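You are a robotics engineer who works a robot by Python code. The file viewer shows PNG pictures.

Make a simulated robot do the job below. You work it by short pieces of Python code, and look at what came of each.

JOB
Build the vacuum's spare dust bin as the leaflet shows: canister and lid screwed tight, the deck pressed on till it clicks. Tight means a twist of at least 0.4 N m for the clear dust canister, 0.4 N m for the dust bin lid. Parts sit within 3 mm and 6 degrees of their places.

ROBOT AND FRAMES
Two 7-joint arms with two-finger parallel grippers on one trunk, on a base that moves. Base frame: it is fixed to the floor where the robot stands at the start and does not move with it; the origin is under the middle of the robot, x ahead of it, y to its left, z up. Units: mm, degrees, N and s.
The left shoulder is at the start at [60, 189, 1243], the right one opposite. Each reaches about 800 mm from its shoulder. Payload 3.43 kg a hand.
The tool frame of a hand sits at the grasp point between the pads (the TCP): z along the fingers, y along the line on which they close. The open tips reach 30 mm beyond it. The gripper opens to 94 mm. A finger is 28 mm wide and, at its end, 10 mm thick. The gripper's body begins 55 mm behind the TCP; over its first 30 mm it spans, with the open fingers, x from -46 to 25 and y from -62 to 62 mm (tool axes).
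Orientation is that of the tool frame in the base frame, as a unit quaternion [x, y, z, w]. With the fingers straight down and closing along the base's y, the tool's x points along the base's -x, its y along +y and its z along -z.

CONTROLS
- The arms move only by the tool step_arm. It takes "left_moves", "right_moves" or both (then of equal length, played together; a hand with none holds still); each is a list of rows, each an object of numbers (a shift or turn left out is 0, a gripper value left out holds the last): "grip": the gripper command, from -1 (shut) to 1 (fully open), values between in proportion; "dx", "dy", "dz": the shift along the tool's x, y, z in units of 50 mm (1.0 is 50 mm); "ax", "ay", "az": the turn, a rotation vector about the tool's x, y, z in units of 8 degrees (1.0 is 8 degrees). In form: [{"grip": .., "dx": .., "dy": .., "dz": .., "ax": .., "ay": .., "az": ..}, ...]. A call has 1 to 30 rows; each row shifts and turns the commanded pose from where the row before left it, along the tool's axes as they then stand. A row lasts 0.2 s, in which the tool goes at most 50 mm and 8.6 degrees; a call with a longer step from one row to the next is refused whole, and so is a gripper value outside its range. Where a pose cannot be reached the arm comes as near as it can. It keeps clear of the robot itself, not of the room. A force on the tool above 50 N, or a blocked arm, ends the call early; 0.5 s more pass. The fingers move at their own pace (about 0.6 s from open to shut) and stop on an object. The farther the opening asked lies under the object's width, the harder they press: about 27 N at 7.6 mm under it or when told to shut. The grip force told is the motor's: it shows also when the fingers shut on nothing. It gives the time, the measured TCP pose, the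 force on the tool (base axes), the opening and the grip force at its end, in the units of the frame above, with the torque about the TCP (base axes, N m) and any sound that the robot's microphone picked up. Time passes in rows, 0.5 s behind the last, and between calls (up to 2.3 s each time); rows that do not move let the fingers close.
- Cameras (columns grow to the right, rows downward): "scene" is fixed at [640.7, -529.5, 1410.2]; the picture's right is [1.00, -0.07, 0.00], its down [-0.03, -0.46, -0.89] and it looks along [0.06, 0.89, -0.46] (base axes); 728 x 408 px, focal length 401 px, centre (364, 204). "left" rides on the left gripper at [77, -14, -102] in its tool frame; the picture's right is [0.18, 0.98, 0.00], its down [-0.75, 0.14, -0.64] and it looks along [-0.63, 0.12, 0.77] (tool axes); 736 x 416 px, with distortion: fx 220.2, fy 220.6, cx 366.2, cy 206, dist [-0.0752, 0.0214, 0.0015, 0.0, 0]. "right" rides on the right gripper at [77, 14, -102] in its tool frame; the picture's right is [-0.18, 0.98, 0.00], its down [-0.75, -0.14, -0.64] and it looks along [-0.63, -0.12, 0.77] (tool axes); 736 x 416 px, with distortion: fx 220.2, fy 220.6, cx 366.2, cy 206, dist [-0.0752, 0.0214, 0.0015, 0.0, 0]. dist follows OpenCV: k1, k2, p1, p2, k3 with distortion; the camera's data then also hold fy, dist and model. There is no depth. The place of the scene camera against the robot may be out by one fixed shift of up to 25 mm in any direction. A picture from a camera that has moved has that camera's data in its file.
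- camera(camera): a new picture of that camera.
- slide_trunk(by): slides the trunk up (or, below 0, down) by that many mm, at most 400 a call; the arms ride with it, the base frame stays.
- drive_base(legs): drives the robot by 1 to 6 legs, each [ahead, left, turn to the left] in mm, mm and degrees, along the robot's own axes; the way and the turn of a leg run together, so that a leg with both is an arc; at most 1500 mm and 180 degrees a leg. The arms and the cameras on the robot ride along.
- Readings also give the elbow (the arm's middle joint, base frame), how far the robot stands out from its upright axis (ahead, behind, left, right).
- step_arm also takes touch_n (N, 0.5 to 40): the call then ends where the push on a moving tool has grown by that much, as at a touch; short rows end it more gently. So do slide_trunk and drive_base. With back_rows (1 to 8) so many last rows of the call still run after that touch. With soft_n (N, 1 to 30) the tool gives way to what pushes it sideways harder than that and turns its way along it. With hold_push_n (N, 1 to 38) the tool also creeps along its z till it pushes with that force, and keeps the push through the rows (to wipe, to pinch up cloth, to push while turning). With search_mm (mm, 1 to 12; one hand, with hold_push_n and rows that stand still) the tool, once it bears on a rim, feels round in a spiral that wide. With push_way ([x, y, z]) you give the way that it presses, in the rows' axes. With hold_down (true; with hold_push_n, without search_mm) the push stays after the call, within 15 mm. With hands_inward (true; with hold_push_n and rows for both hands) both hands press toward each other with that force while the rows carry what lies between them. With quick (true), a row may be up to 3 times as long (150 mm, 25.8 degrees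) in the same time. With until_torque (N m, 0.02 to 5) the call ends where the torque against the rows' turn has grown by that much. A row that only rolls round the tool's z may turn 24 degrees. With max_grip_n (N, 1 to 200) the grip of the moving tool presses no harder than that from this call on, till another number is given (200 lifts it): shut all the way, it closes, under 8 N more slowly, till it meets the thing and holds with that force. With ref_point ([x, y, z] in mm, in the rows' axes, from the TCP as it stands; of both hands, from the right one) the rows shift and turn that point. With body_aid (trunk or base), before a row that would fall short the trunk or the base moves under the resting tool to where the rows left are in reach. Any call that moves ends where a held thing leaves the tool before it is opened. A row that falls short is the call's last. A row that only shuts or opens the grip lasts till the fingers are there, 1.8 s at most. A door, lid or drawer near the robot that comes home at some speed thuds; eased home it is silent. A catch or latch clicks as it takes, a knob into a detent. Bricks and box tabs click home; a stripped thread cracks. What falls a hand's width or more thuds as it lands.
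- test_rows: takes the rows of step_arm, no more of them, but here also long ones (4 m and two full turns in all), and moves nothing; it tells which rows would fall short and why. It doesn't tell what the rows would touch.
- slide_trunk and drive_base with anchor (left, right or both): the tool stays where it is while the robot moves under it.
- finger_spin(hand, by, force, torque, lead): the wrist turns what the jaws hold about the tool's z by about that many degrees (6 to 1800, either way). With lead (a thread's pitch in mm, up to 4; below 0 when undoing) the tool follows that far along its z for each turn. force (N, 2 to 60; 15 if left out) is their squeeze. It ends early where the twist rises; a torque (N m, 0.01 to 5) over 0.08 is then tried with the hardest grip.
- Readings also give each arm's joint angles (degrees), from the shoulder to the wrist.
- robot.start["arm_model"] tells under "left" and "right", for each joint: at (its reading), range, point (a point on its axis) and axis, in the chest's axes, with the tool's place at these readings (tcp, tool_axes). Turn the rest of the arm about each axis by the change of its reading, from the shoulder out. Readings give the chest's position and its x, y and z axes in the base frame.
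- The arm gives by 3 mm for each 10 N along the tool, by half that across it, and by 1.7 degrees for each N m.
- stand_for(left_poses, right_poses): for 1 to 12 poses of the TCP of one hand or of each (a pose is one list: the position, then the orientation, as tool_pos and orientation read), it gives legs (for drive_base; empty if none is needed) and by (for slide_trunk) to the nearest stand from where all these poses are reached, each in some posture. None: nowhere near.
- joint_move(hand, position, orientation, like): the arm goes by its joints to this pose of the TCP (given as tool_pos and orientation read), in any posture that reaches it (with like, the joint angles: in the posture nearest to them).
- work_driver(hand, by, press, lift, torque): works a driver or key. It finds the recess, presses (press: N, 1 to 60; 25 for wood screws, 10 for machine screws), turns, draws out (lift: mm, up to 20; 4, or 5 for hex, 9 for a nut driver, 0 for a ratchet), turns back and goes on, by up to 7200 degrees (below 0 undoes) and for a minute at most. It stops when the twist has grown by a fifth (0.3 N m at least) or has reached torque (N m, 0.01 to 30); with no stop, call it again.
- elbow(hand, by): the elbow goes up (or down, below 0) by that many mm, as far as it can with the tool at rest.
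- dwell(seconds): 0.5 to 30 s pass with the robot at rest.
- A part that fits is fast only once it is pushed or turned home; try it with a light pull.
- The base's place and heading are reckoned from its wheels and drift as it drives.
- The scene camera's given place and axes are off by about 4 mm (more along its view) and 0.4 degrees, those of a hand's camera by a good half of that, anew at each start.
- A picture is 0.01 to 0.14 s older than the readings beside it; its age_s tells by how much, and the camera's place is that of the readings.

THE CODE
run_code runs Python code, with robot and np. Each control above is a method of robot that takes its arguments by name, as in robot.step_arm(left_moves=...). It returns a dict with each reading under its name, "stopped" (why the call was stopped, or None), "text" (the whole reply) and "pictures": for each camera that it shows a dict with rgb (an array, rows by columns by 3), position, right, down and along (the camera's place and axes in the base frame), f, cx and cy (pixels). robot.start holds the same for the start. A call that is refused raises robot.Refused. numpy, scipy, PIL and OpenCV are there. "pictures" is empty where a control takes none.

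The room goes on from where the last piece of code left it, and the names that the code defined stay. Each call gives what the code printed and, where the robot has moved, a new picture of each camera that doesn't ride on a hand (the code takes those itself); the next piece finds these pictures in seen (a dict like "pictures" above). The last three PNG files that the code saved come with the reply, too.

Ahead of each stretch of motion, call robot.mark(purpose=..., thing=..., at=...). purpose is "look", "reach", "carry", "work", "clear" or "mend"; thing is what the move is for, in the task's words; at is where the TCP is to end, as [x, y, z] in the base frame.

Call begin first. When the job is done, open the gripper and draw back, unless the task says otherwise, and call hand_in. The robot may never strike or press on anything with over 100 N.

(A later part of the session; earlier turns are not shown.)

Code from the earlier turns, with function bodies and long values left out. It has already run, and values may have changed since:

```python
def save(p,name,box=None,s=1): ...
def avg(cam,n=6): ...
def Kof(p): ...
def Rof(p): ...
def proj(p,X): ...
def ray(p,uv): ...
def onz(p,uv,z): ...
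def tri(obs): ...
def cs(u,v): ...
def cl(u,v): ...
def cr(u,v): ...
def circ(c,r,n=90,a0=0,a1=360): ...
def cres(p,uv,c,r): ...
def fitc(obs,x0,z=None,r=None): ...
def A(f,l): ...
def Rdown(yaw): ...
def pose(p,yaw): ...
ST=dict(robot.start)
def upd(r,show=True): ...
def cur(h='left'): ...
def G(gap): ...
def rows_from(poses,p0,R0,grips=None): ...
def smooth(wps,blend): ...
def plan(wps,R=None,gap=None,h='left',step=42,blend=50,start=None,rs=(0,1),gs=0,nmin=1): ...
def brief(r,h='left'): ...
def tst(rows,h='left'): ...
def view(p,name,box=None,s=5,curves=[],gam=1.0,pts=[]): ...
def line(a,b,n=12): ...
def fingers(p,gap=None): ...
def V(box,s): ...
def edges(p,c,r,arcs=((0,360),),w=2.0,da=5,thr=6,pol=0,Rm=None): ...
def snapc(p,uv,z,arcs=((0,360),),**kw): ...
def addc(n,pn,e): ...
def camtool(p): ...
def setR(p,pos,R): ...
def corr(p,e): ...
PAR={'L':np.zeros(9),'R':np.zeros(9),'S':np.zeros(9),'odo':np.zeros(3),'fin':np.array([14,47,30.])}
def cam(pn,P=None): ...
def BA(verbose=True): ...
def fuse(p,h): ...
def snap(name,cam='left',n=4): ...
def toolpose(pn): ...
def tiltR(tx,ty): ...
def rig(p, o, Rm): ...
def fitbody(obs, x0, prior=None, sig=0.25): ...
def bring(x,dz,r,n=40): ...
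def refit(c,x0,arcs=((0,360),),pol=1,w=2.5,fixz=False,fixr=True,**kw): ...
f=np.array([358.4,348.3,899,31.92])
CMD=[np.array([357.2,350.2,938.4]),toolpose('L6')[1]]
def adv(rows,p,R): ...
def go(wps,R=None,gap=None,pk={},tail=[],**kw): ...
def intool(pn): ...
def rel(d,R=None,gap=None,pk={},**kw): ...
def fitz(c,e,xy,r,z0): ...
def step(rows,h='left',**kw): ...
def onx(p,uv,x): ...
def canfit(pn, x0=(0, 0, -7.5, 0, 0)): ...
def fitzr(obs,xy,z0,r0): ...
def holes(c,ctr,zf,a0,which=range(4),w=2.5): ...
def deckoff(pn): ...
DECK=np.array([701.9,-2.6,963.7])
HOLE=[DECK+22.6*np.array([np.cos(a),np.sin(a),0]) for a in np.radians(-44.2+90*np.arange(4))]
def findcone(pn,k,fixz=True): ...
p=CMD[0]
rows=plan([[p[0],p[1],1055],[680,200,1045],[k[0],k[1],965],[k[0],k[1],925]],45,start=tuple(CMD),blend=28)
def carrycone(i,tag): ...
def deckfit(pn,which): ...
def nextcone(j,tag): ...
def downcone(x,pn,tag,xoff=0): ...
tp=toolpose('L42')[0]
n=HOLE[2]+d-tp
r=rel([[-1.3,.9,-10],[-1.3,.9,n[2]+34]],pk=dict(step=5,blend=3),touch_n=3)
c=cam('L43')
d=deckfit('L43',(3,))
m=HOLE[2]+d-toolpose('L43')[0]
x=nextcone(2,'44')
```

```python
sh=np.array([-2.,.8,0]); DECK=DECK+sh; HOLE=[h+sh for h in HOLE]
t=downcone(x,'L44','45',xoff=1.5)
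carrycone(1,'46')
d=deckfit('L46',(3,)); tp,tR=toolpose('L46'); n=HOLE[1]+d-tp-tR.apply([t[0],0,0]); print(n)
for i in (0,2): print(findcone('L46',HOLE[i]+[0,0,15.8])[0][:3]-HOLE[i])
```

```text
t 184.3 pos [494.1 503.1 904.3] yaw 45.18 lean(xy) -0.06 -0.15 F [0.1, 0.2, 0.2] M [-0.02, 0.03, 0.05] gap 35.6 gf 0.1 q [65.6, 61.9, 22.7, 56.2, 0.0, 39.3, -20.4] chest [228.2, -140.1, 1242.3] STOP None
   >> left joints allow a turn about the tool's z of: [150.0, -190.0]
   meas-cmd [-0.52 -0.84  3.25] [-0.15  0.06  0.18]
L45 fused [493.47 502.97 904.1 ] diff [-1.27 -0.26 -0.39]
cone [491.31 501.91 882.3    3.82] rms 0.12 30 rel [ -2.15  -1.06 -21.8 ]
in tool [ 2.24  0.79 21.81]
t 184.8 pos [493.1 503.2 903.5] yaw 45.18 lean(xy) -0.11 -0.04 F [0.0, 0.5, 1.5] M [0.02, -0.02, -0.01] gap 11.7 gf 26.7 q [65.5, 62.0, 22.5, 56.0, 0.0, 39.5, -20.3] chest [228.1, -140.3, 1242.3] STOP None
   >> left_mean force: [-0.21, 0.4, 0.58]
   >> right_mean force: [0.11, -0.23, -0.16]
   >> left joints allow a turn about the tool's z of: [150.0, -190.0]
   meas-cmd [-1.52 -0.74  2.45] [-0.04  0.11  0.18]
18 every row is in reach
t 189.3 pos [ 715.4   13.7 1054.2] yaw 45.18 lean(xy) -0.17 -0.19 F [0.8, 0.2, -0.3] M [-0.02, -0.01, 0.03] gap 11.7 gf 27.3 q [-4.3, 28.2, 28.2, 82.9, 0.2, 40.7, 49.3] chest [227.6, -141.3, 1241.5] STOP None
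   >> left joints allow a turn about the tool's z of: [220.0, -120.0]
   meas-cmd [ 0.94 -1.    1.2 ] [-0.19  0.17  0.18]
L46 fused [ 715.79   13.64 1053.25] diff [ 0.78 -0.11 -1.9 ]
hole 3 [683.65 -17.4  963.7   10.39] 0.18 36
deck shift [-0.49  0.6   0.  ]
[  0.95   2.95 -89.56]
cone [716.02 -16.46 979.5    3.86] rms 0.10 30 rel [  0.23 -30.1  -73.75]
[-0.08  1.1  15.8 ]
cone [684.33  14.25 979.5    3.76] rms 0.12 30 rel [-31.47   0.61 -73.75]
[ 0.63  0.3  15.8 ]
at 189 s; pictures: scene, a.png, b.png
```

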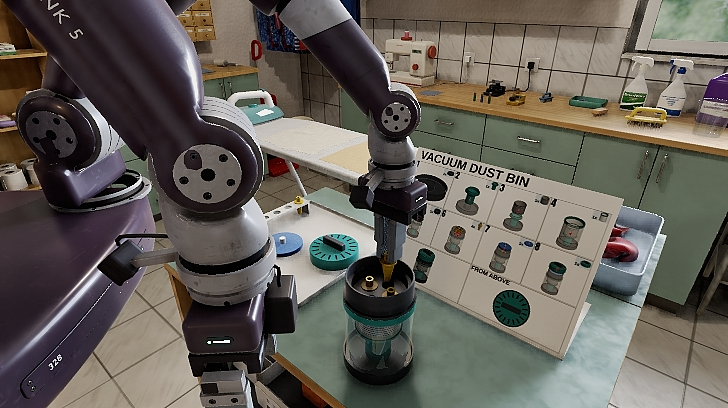

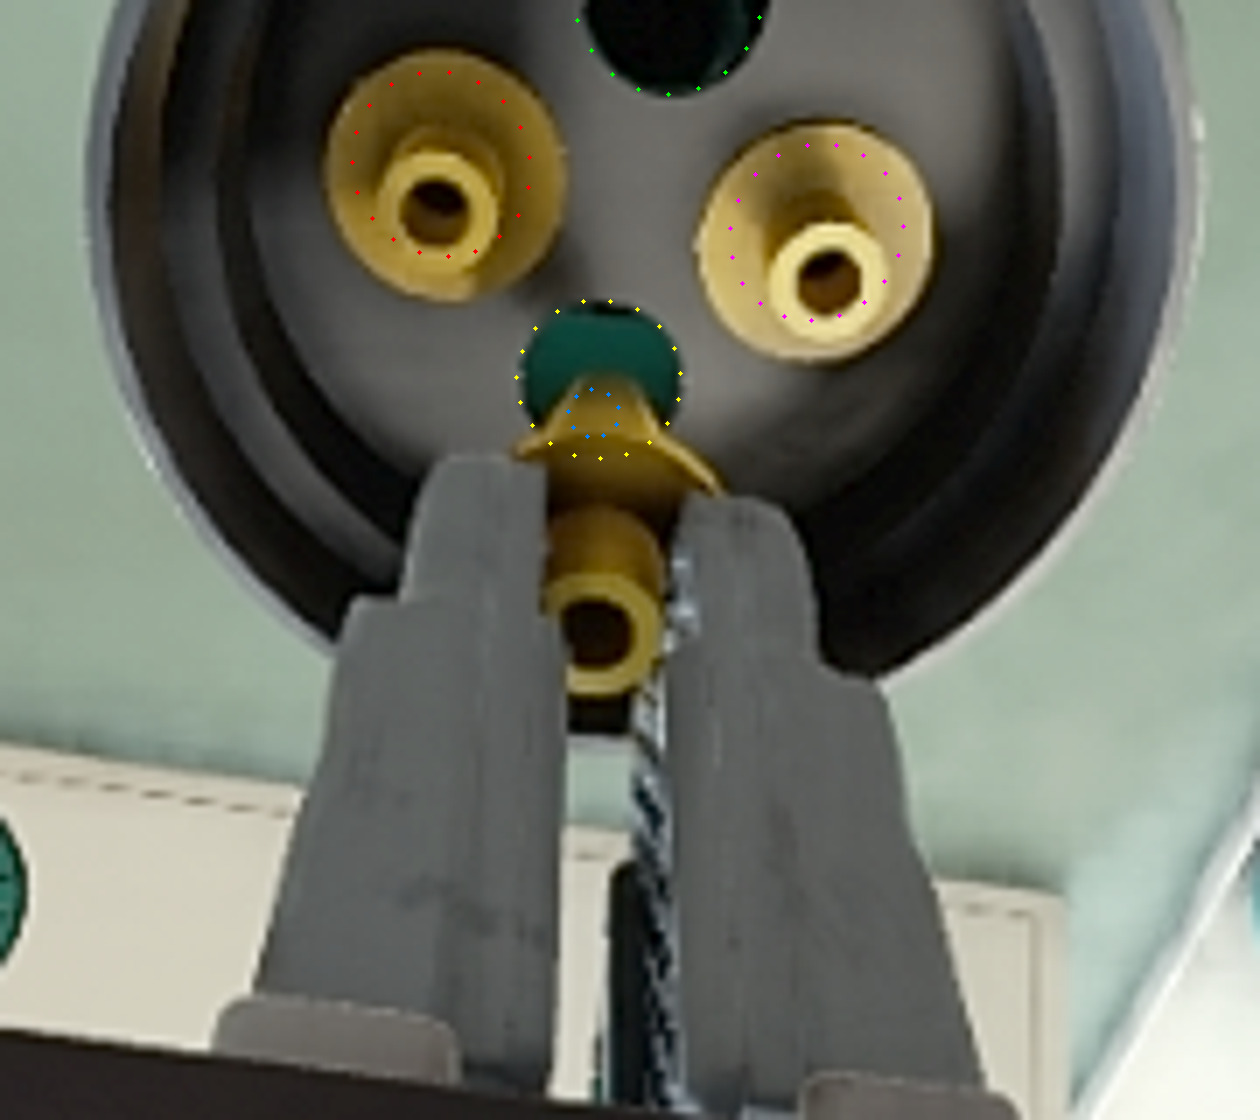

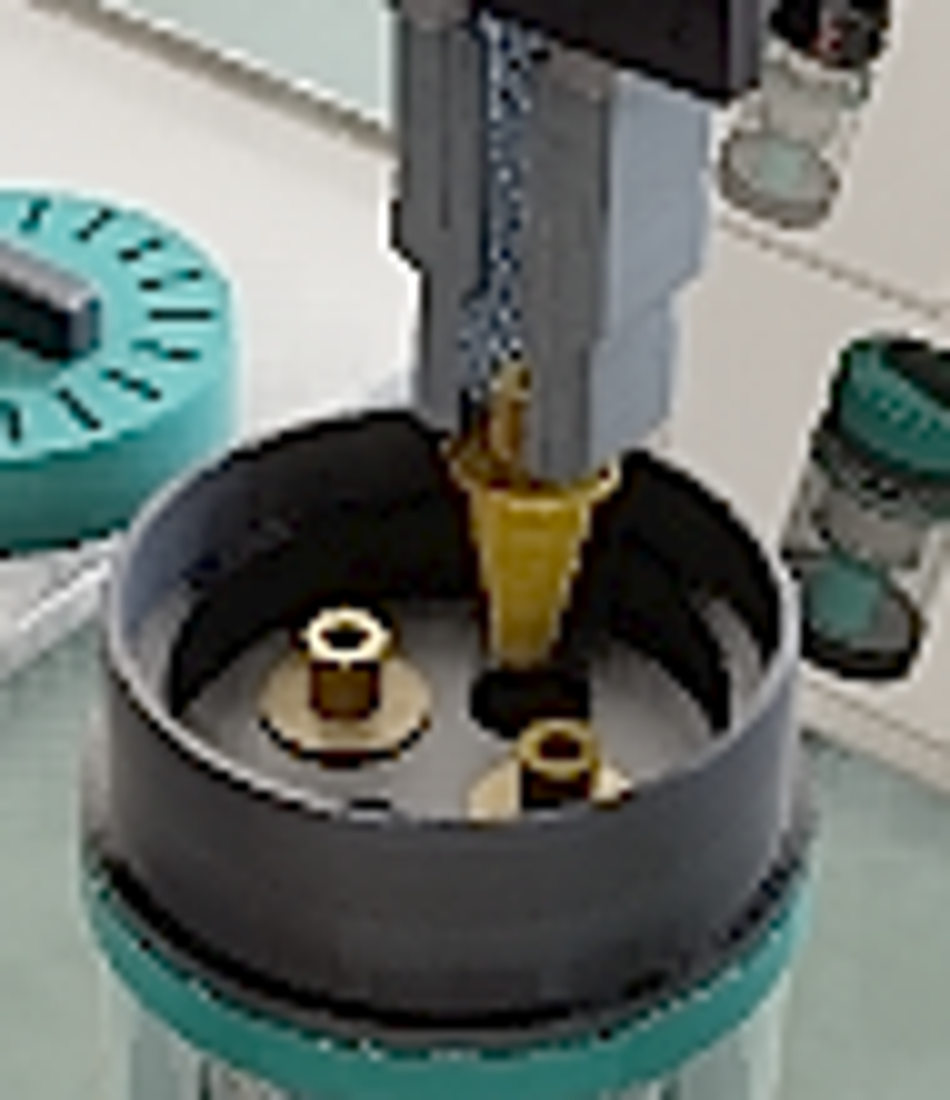

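```python
r=rel([[1.6,2.1,-10],[1.6,2.1,n[2]+34]],pk=dict(step=5,blend=3),touch_n=3)
snap('L47'); c=cam('L47'); d=deckfit('L47',(3,)); tp,tR=toolpose('L47'); m=HOLE[1]+d-tp-tR.apply([t[0],0,0]); print(m)
view(c,'c.png',(260,80,460,260),5,[circ(q+d,10.4,20) for q in HOLE],.6)
assert r['stopped'] and -41.5<m[2]<-36
CMD[0][2]+=1
x=nextcone(3,'48')
```

```text
t 192.6 pos [ 717.8   14.7 1003.5] yaw 45.18 lean(xy) -0.06 -0.15 F [0.4, -0.1, -0.1] M [-0.01, 0.0, -0.04] gap 11.7 gf 27.0 q [-4.1, 33.8, 30.6, 80.8, 0.2, 34.8, 49.1] chest [227.8, -141.4, 1241.4] STOP stopped in row 14 (left hand): the force on the tool changed by as much as was asked; the commanded pose now lies on the row's line, as far along as the tool got
   >> left joints allow a turn about the tool's z of: [220.0, -120.0]
   >> stopped in row 14 (left hand): the force on the tool changed by as much as was asked; the commanded pose now lies on the row's line, as far along as the tool got
   CMD est [ 716.06   16.8  1002.33]
L47 fused [ 717.12   14.66 1003.39] diff [-1.36 -0.08 -0.22]
hole 3 [684.3  -18.15 963.7   10.44] 0.37 36
deck shift [ 0.15 -0.15  0.  ]
[  0.27   1.18 -39.7 ]
t 193.1 pos [ 717.7   14.9 1003.6] yaw 45.18 lean(xy) -0.17 -0.19 F [0.3, -0.2, 0.0] M [0.02, 0.02, 0.01] gap 16.4 gf 0.1 q [-4.1, 33.9, 30.6, 80.8, 0.2, 34.9, 49.1] chest [227.7, -141.4, 1241.5] STOP None
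   >> left_mean force: [-0.19, -0.34, 0.24]
   >> right_mean force: [0.27, 0.36, -0.23]
   >> left joints allow a turn about the tool's z of: [220.0, -120.0]
   meas-cmd [ 1.64 -1.9   0.27] [-0.19  0.17  0.18]
18 every row is in reach
t 197.7 pos [518.9 527.4 927.2] yaw 45.18 lean(xy) -0.02 -0.26 F [-1.2, 0.3, 0.6] M [0.01, 0.01, -0.01] gap 35.7 gf 0.1 q [64.2, 66.9, 16.5, 48.2, 0.1, 48.4, -19.1] chest [226.3, -140.8, 1241.1] STOP None
   >> left joints allow a turn about the tool's z of: [150.0, -190.0]
   meas-cmd [-0.18 -0.95 -0.8 ] [-0.26  0.02  0.18]
L48 fused [519.25 527.18 927.65] diff [ 0.7  -0.45  0.9 ]
cone [519.73 529.33 882.3    3.73] rms 0.06 30 rel [  0.48   2.15 -45.35]
at 198 s; pictures: scene, c.png, a.png, b.png
```

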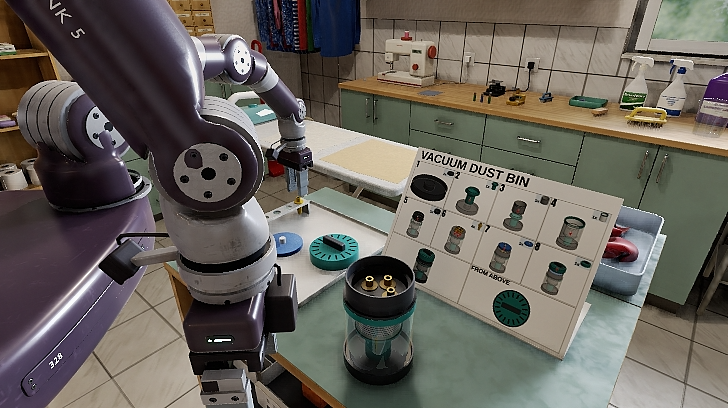

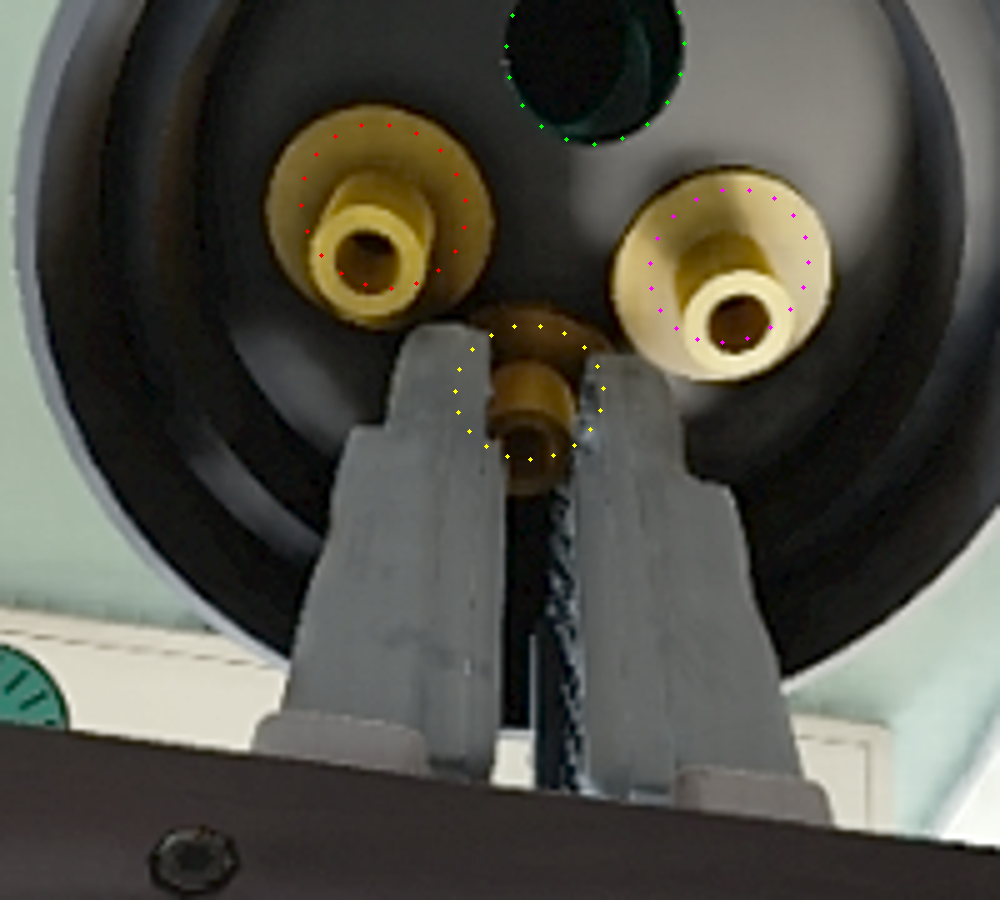

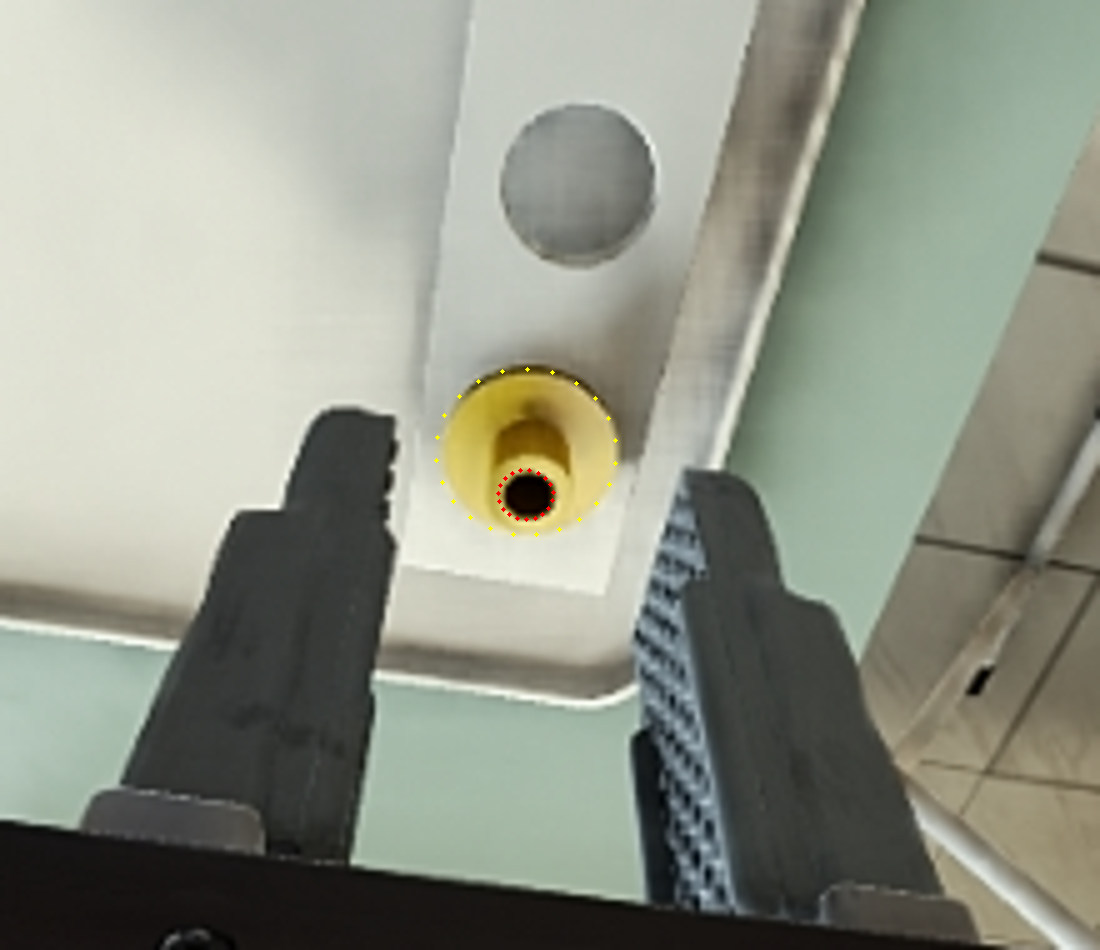

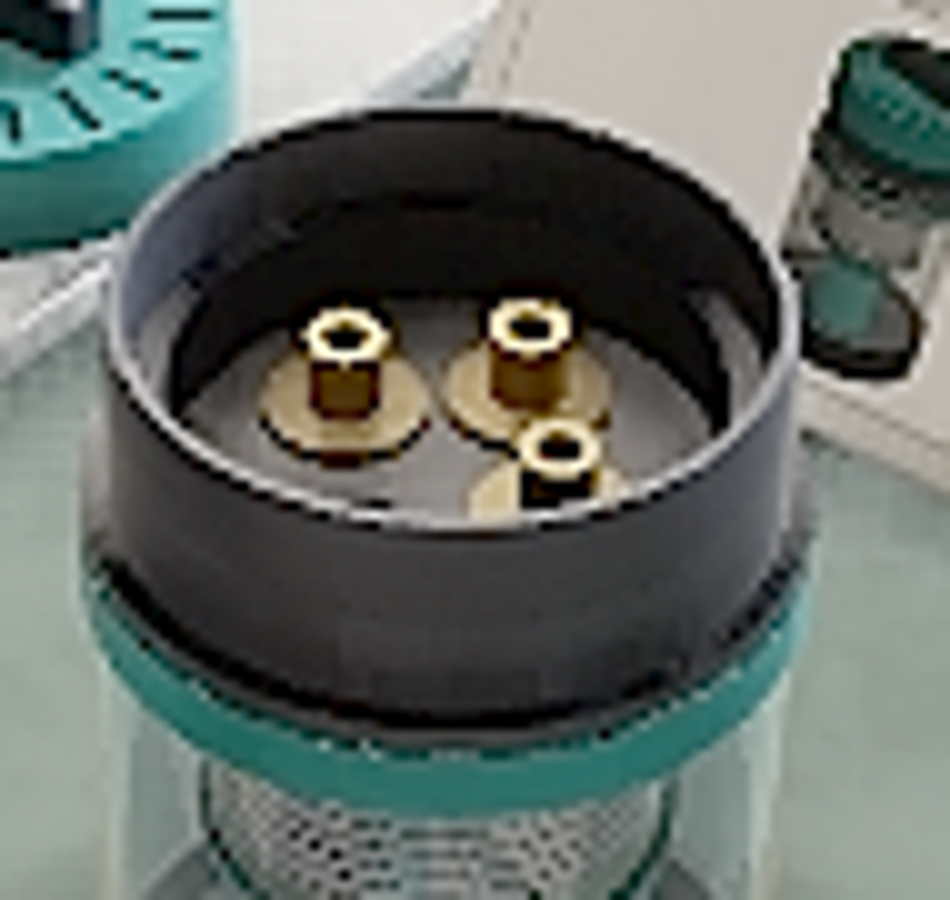

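```python
t=downcone(x,'L48','49',xoff=-1.5)
carrycone(3,'50')
c=cam('L50'); h,e=refit(c,np.r_[HOLE[3],10.4],((110,350),),fixz=True); tp,tR=toolpose('L50'); n=h[:3]-tp-tR.apply([t[0],0,0]); print(n)
```

```text
t 198.5 pos [518.6 528.8 901.8] yaw 45.18 lean(xy) -0.12 -0.30 F [0.0, 0.0, 0.1] M [0.01, 0.02, -0.01] gap 35.7 gf 0.0 q [64.3, 71.5, 15.8, 45.2, 0.1, 47.7, -19.3] chest [226.4, -140.5, 1241.1] STOP None
   >> left joints allow a turn about the tool's z of: [150.0, -190.0]
   meas-cmd [ 0.1  -0.63 -0.86] [-0.3   0.12  0.18]
L49 fused [518.11 528.75 901.86] diff [-0.97 -0.11  0.13]
cone [518.78 529.56 882.3    3.77] rms 0.07 30 rel [  0.67   0.82 -19.56]
in tool [-1.14  0.13 19.56]
t 199.1 pos [518.1 527.8 901. ] yaw 45.18 lean(xy) -0.12 -0.30 F [0.2, -0.5, -0.4] M [-0.03, 0.0, 0.01] gap 11.4 gf 27.3 q [64.3, 71.3, 15.9, 45.4, 0.1, 47.5, -19.2] chest [226.3, -140.7, 1241.1] STOP None
   >> left_mean force: [0.2, 0.1, 0.1]
   >> right_mean force: [-0.22, 0.25, -0.09]
   >> left joints allow a turn about the tool's z of: [150.0, -190.0]
   meas-cmd [-0.4  -1.63 -1.66] [-0.3   0.12  0.18]
19 every row is in reach
t 203.9 pos [ 684.1  -18.8 1051.8] yaw 45.18 lean(xy) -0.06 -0.15 F [-0.5, -0.7, 0.3] M [0.01, 0.0, 0.01] gap 11.4 gf 26.9 q [-9.3, 23.0, 31.1, 88.8, 0.0, 37.0, 54.4] chest [227.5, -141.8, 1242.8] STOP None
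   >> left joints allow a turn about the tool's z of: [220.0, -110.0]
   meas-cmd [ 1.16 -1.1  -1.2 ] [-0.15  0.06  0.18]
L50 fused [ 684.    -18.45 1052.03] diff [-0.21  0.69  0.46]
refit [683.19 -16.97 963.7   10.4 ] rms 0.15 48
[ -1.61   0.67 -88.33]
at 204 s; pictures: scene, a.png, b.png
```

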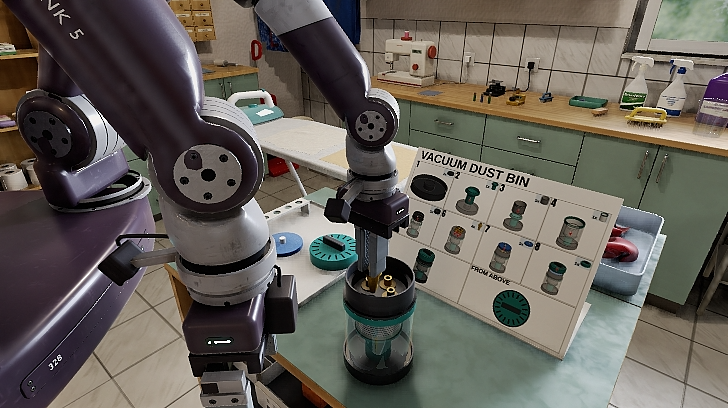

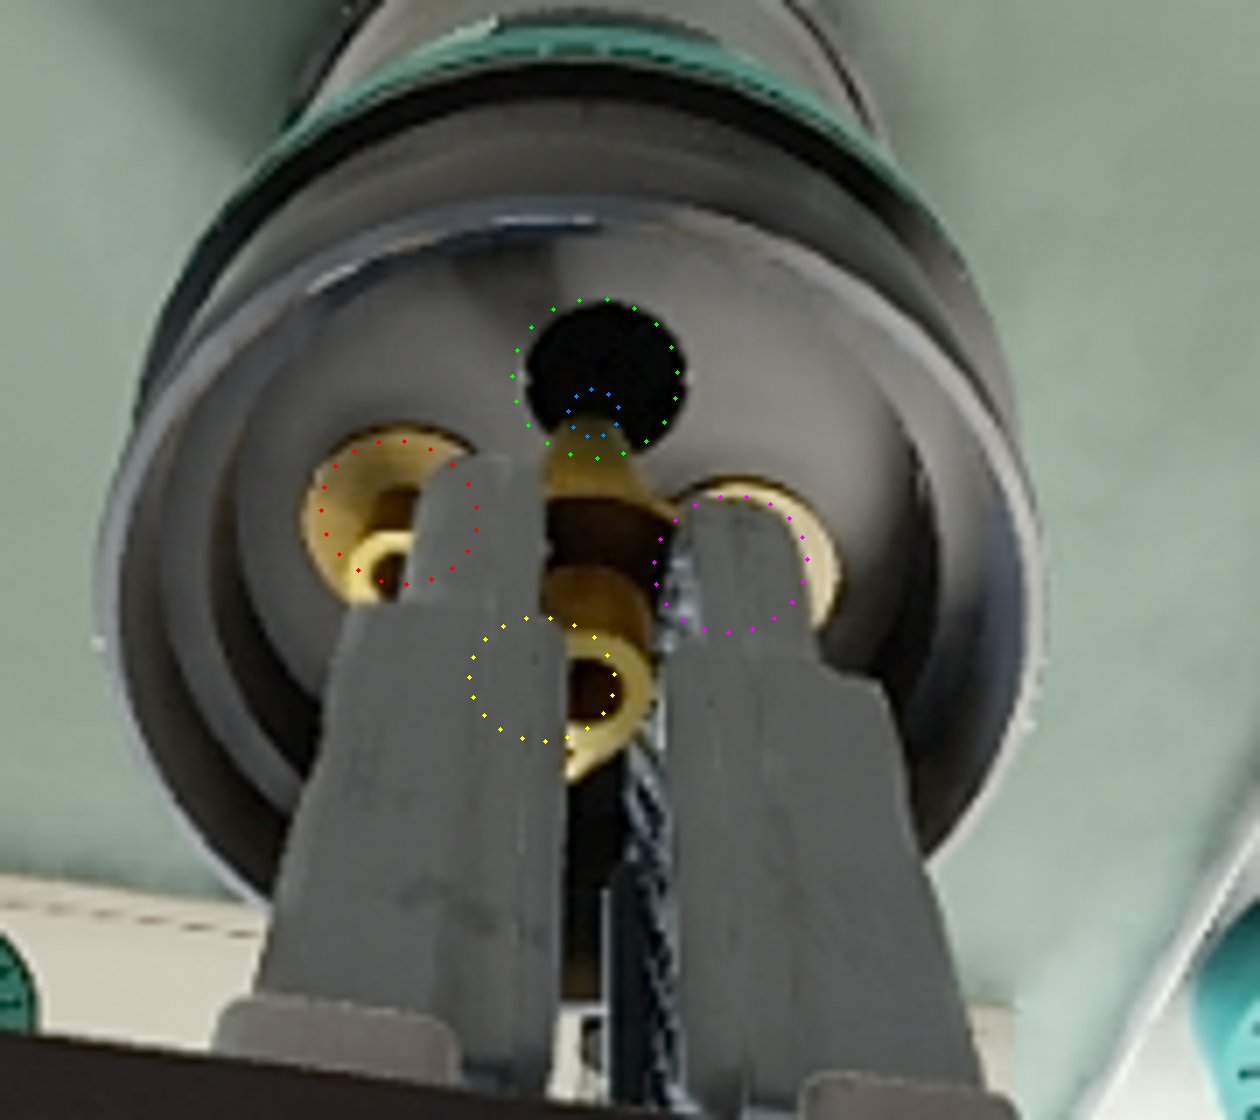

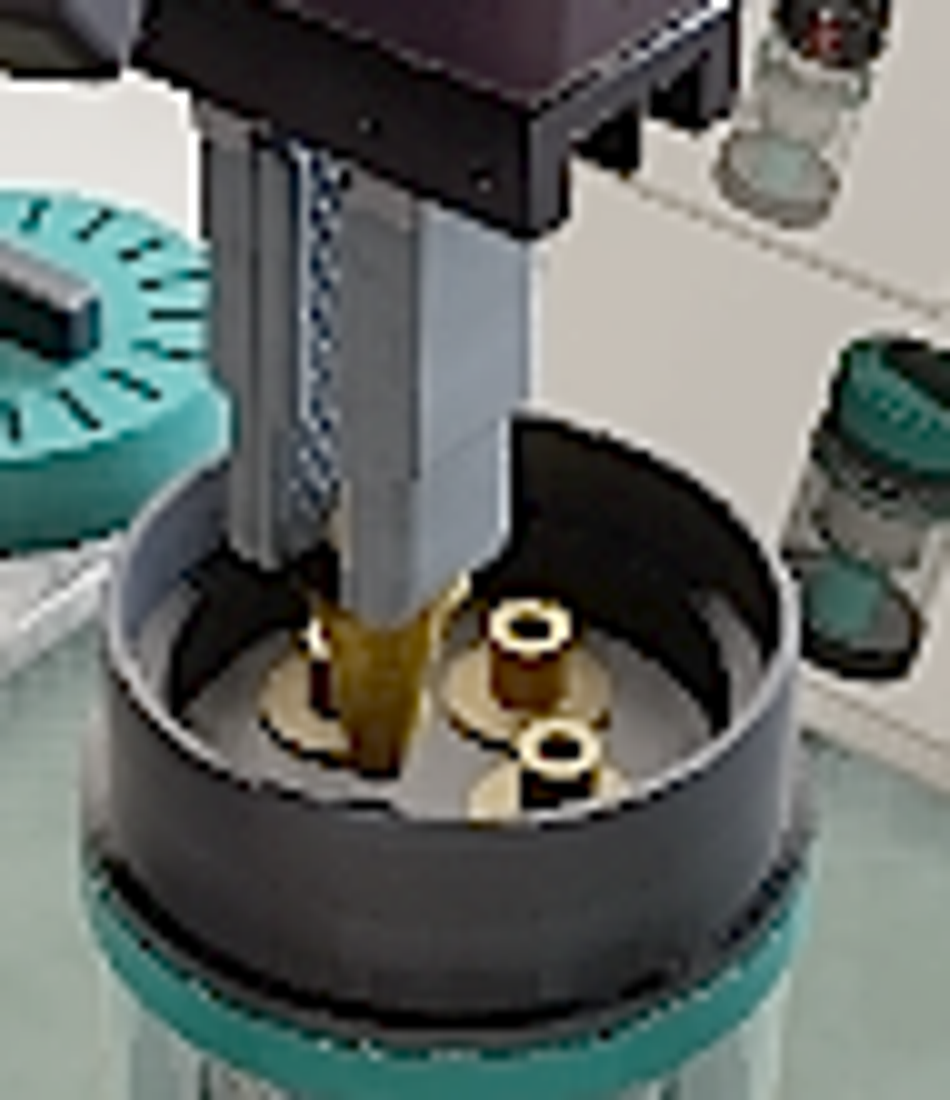

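```python
r=rel([[-1.5,.5,-8],[-1.5,.5,n[2]+32]],pk=dict(step=5,blend=3),touch_n=3)
snap('L51'); c=cam('L51'); tp,tR=toolpose('L51'); m=h[:3]-tp-tR.apply([t[0],0,0]); print(m)
view(c,'c.png',(260,80,460,260),5,[circ(q,10.4,20) for q in HOLE],.6)
assert r['stopped'] and -39.5<m[2]<-34
robot.mark(purpose='clear',thing='yellow cone',at=[CMD[0][0],CMD[0][1],1050])
r=step([dict(grip=G(17))]); assert 15<ST['left_finger_gap']<19.5
f=PAR['filt']; p=CMD[0]; print(f,PAR['knob'])
robot.mark(purpose='reach',thing='blue filter',at=[f[0],f[1],866])
rows=plan([[p[0],p[1],1060],[610,120,1045],[f[0],f[1],945],[f[0],f[1],897]],45,36,start=tuple(CMD),blend=25,gs=.25); tst(rows)
step(rows)
snap('L52'); snap('S52','scene'); snap('R52','right'); c=cam('L52')
view(c,'a.png',(260,40,480,250),5,[circ(f,f[3],50),circ(f[:3]+[0,0,15],7,20)],1)
view(cam('S52'),'b.png',(335,245,430,335),10,[],.6)
x,e=refit(c,f,((15,75),(140,185),(275,320)),w=3,pol=0); print(x[:3]-toolpose('L52')[0])
```

```text
t 206.4 pos [ 682.2  -18.  1020. ] yaw 45.18 lean(xy) -0.06 -0.15 F [-0.2, -0.5, -0.5] M [-0.01, -0.02, -0.02] gap 11.4 gf 27.3 q [-9.2, 26.4, 33.2, 87.9, 0.0, 32.4, 54.3] chest [227.4, -141.8, 1242.8] STOP stopped in row 10 (left hand): the force on the tool changed by as much as was asked; the commanded pose now lies on the row's line, as far along as the tool got
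   >> left joints allow a turn about the tool's z of: [220.0, -110.0]
   >> stopped in row 10 (left hand): the force on the tool changed by as much as was asked; the commanded pose now lies on the row's line, as far along as the tool got
   CMD est [ 681.44  -17.2  1021.14]
L51 fused [ 682.29  -18.15 1019.77] diff [ 0.19 -0.3  -0.46]
[  0.09   0.37 -56.07]
Traceback (most recent call last):
  File "code68", line 5, in <module>
    assert r['stopped'] and -39.5<m[2]<-34
           ^^^^^^^^^^^^^^^^^^^^^^^^^^^^^^^
AssertionError
at 206 s; pictures: scene, c.png
```

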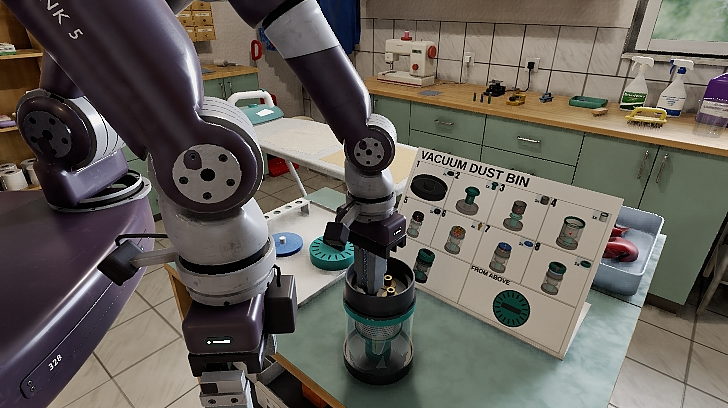

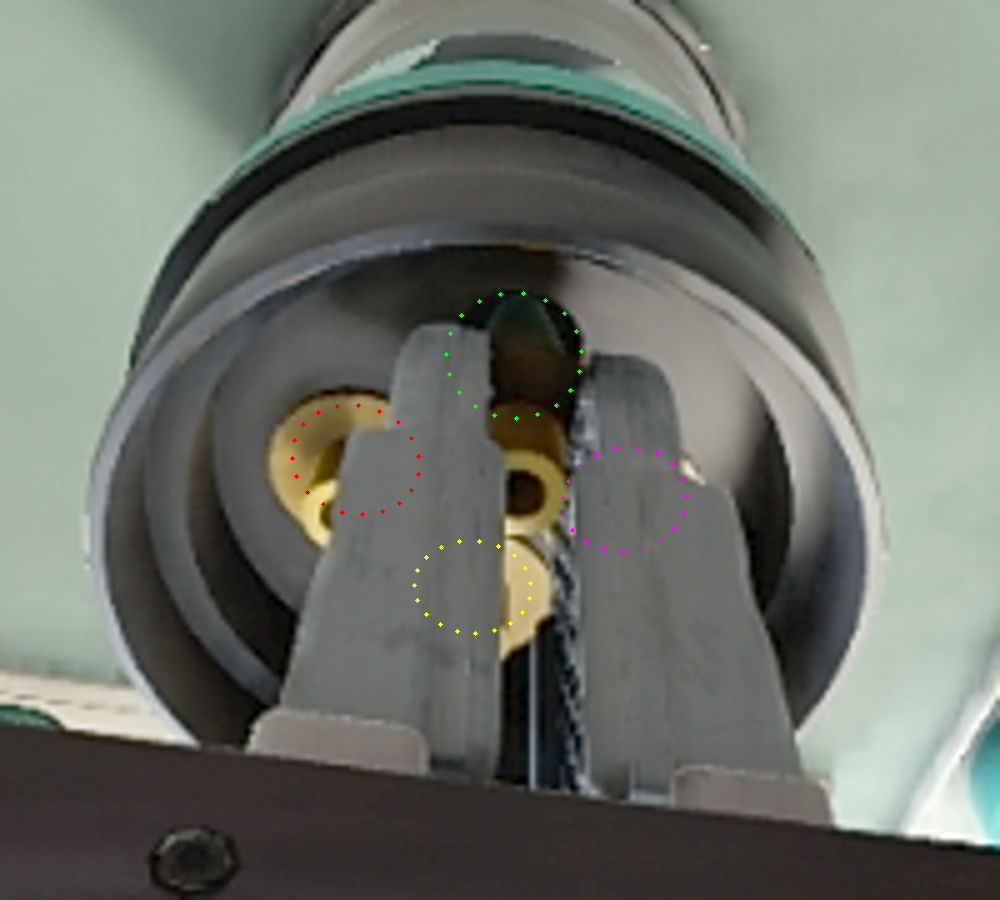

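```python
snap('L51',n=12); c=cam('L51'); tp,tR=toolpose('L51')
dk,e=refit(c,np.r_[DECK[:2],998.3,52.9],((90,180),(260,370)),w=2.5); print('deck',dk)
dk0,e=refit(cam('L50'),np.r_[DECK[:2],998.3,52.9],((90,180),(260,370)),w=2.5); print('hole-deck',h[:3]-dk0[:3])
cp=tp+tR.apply([t[0],0,t[2]])
view(c,'a.png',(335,130,395,200),16,[circ(np.r_[h[:3]],10.4,30),circ(cp,4,16),circ(cp,6.5,20),circ(cp-[0,0,13],14,30),circ(cp-[0,0,56],3,12)],.45)
c=cam('L50'); tp,tR=toolpose('L50'); cp=tp+tR.apply([t[0],0,t[2]])
view(c,'b.png',(335,115,395,200),14,[circ(np.r_[h[:3]],10.4,30),circ(cp,4,16),circ(cp,6.5,20),circ(cp-[0,0,13],14,30),circ(cp-[0,0,56],3,12)],.45)
```

```text
L51 fused [ 682.29  -18.15 1019.77] diff [ 0.19 -0.3  -0.46]
refit [699.62  -1.97 999.    52.9 ] rms 0.32 32
deck [699.62  -1.97 999.    52.9 ]
refit [699.43  -0.09 997.86  52.9 ] rms 0.25 35
hole-deck [-16.24 -16.88 -34.16]
at 206 s; pictures: a.png, b.png
```

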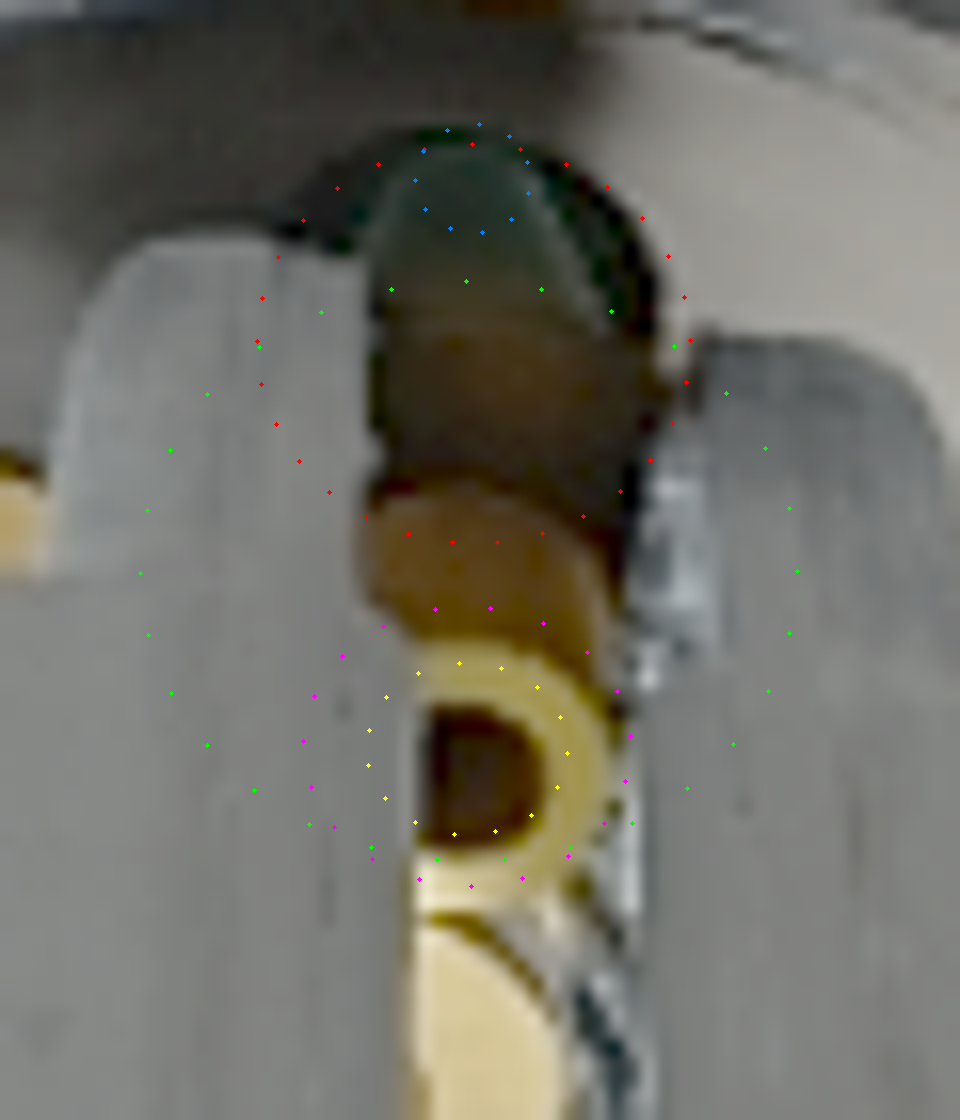

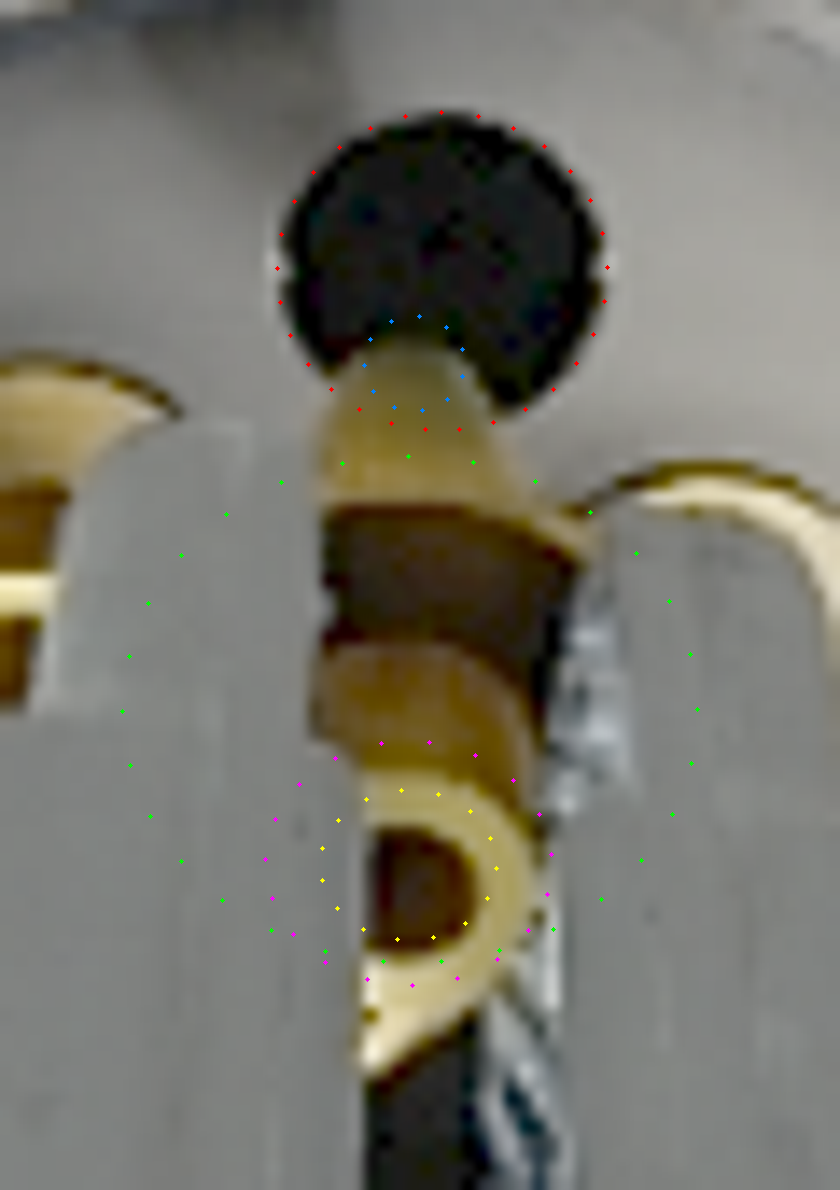

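```python
r=rel([[-.8,-1.9,0],[-.8,-1.9,-24]],pk=dict(step=4,blend=.5),touch_n=3)
snap('L51b'); c=cam('L51b'); tp,tR=toolpose('L51b')
dk,e=refit(c,np.r_[DECK[:2],998.3,52.9],((90,180),(260,370)),w=2.5)
m=dk[:3]+[-16.2,-16.6,-34.4]-tp-tR.apply([-2.5,0,0]); print(m)
view(c,'c.png',(260,80,460,260),5,[circ(q,10.4,20) for q in HOLE],.6)
```

```text
t 208.6 pos [ 681.8  -21.5 1001.1] yaw 45.18 lean(xy) -0.06 -0.15 F [0.5, 1.2, -1.4] M [0.0, 0.0, 0.0] gap 11.4 gf 26.9 q [-9.7, 28.5, 34.2, 87.1, 0.0, 30.1, 54.8] chest [227.6, -141.8, 1242.7] STOP stopped in row 8 (left hand): the force on the tool changed by as much as was asked; the commanded pose now lies on the row's line, as far along as the tool got
   >> left joints allow a turn about the tool's z of: [220.0, -110.0]
   >> stopped in row 8 (left hand): the force on the tool changed by as much as was asked; the commanded pose now lies on the row's line, as far along as the tool got
   CMD est [ 680.64  -19.1  1002.31]
L51b fused [ 681.57  -20.5  1001.5 ] diff [-0.46  2.    0.8 ]
refit [699.94  -0.87 999.45  52.9 ] rms 0.24 25
[  0.4    1.26 -36.45]
at 209 s; pictures: scene, c.png
```

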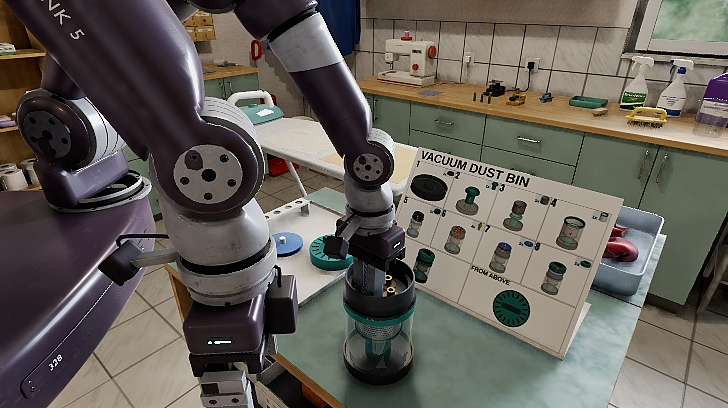

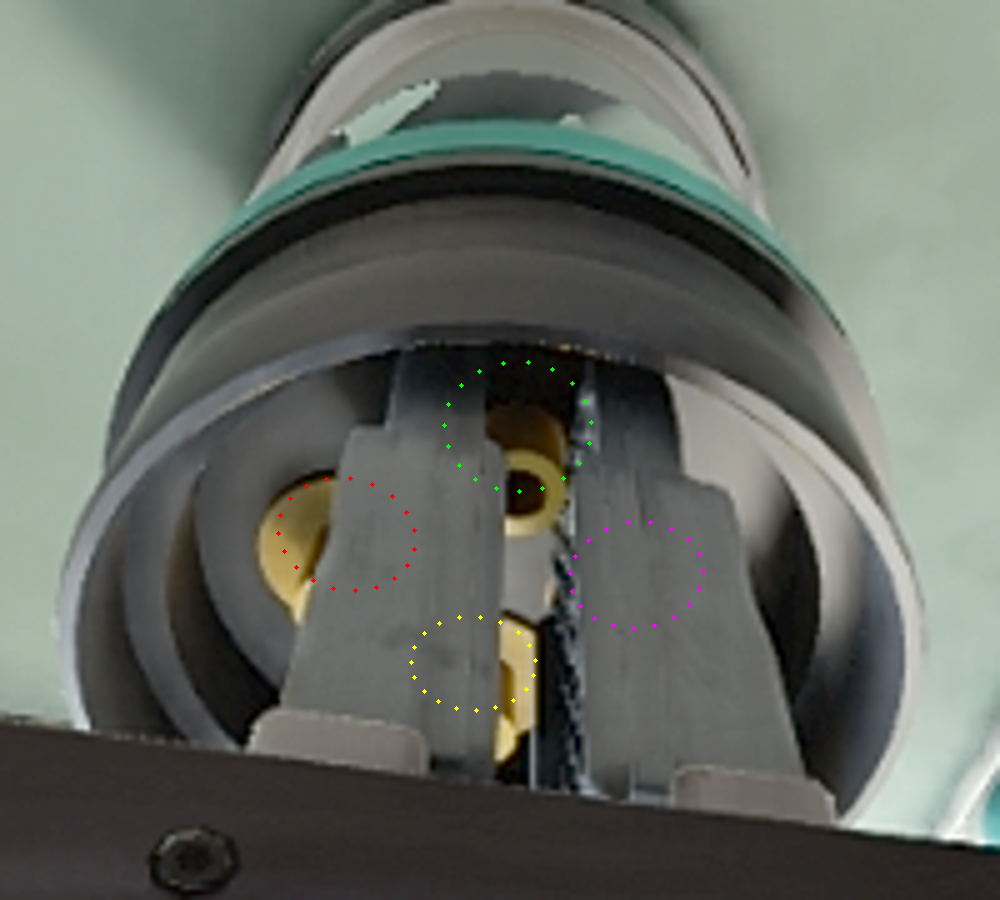

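```python
robot.mark(purpose='clear',thing='yellow cone',at=[CMD[0][0],CMD[0][1],1050])
r=step([dict(grip=G(17))]); assert 15<ST['left_finger_gap']<19.5
f=PAR['filt']; p=CMD[0]; print(f,PAR['knob'])
robot.mark(purpose='reach',thing='blue filter',at=[f[0],f[1],866])
rows=plan([[p[0],p[1],1062],[610,120,1045],[f[0],f[1],945],[f[0],f[1],897]],45,36,start=tuple(CMD),blend=25,gs=.25); tst(rows)
step(rows)
snap('L52'); snap('S52','scene',8); snap('R52','right'); c=cam('L52')
view(c,'a.png',(260,40,480,250),5,[circ(f,f[3],50),circ(f[:3]+[0,0,15],7,20)],1)
view(cam('S52'),'b.png',(335,245,430,335),10,[],.6)
view(cam('R52'),'c.png',(545,150,675,265),8,[],0.6)
x,e=refit(c,f,((15,75),(140,185),(275,320)),w=3,pol=0); print(x[:3]-toolpose('L52')[0])
```

```text
t 209.2 pos [ 681.6  -21.4 1001.3] yaw 45.18 lean(xy) -0.21 -0.09 F [0.7, -0.2, -0.1] M [0.0, 0.02, -0.04] gap 16.5 gf 0.1 q [-9.7, 28.6, 34.2, 87.0, 0.0, 30.2, 54.8] chest [227.6, -141.8, 1242.8] STOP None
   >> left_mean force: [0.25, -0.1, -0.21]
   >> right_mean force: [0.35, 0.07, 0.19]
   >> left joints allow a turn about the tool's z of: [220.0, -110.0]
   meas-cmd [ 0.96 -2.3  -1.01] [-0.09  0.21  0.18]
[490.41 364.28 834.02  50.9 ] [489.8  363.85 848.65]
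15 every row is in reach
t 213.2 pos [490.8 362.4 896.7] yaw 45.18 lean(xy) -0.17 -0.19 F [-0.7, 0.4, -0.2] M [-0.01, -0.01, -0.01] gap 35.6 gf 0.1 q [57.1, 40.5, 40.7, 82.2, 0.0, 16.5, -12.0] chest [227.7, -141.3, 1242.1] STOP None
   >> left joints allow a turn about the tool's z of: [160.0, -180.0]
   meas-cmd [ 0.39 -1.88 -0.3 ] [-0.19  0.17  0.18]
L52 fused [491.22 362.04 897.4 ] diff [ 0.85 -0.72  1.4 ]
R52 fused [ 555.66 -261.92 1097.73] diff [ 1.33 -0.24  1.25]
refit [490.12 363.23 834.63  50.9 ] rms 0.23 29
[ -1.11   1.2  -62.77]
at 213 s; pictures: scene, a.png, b.png, c.png
```

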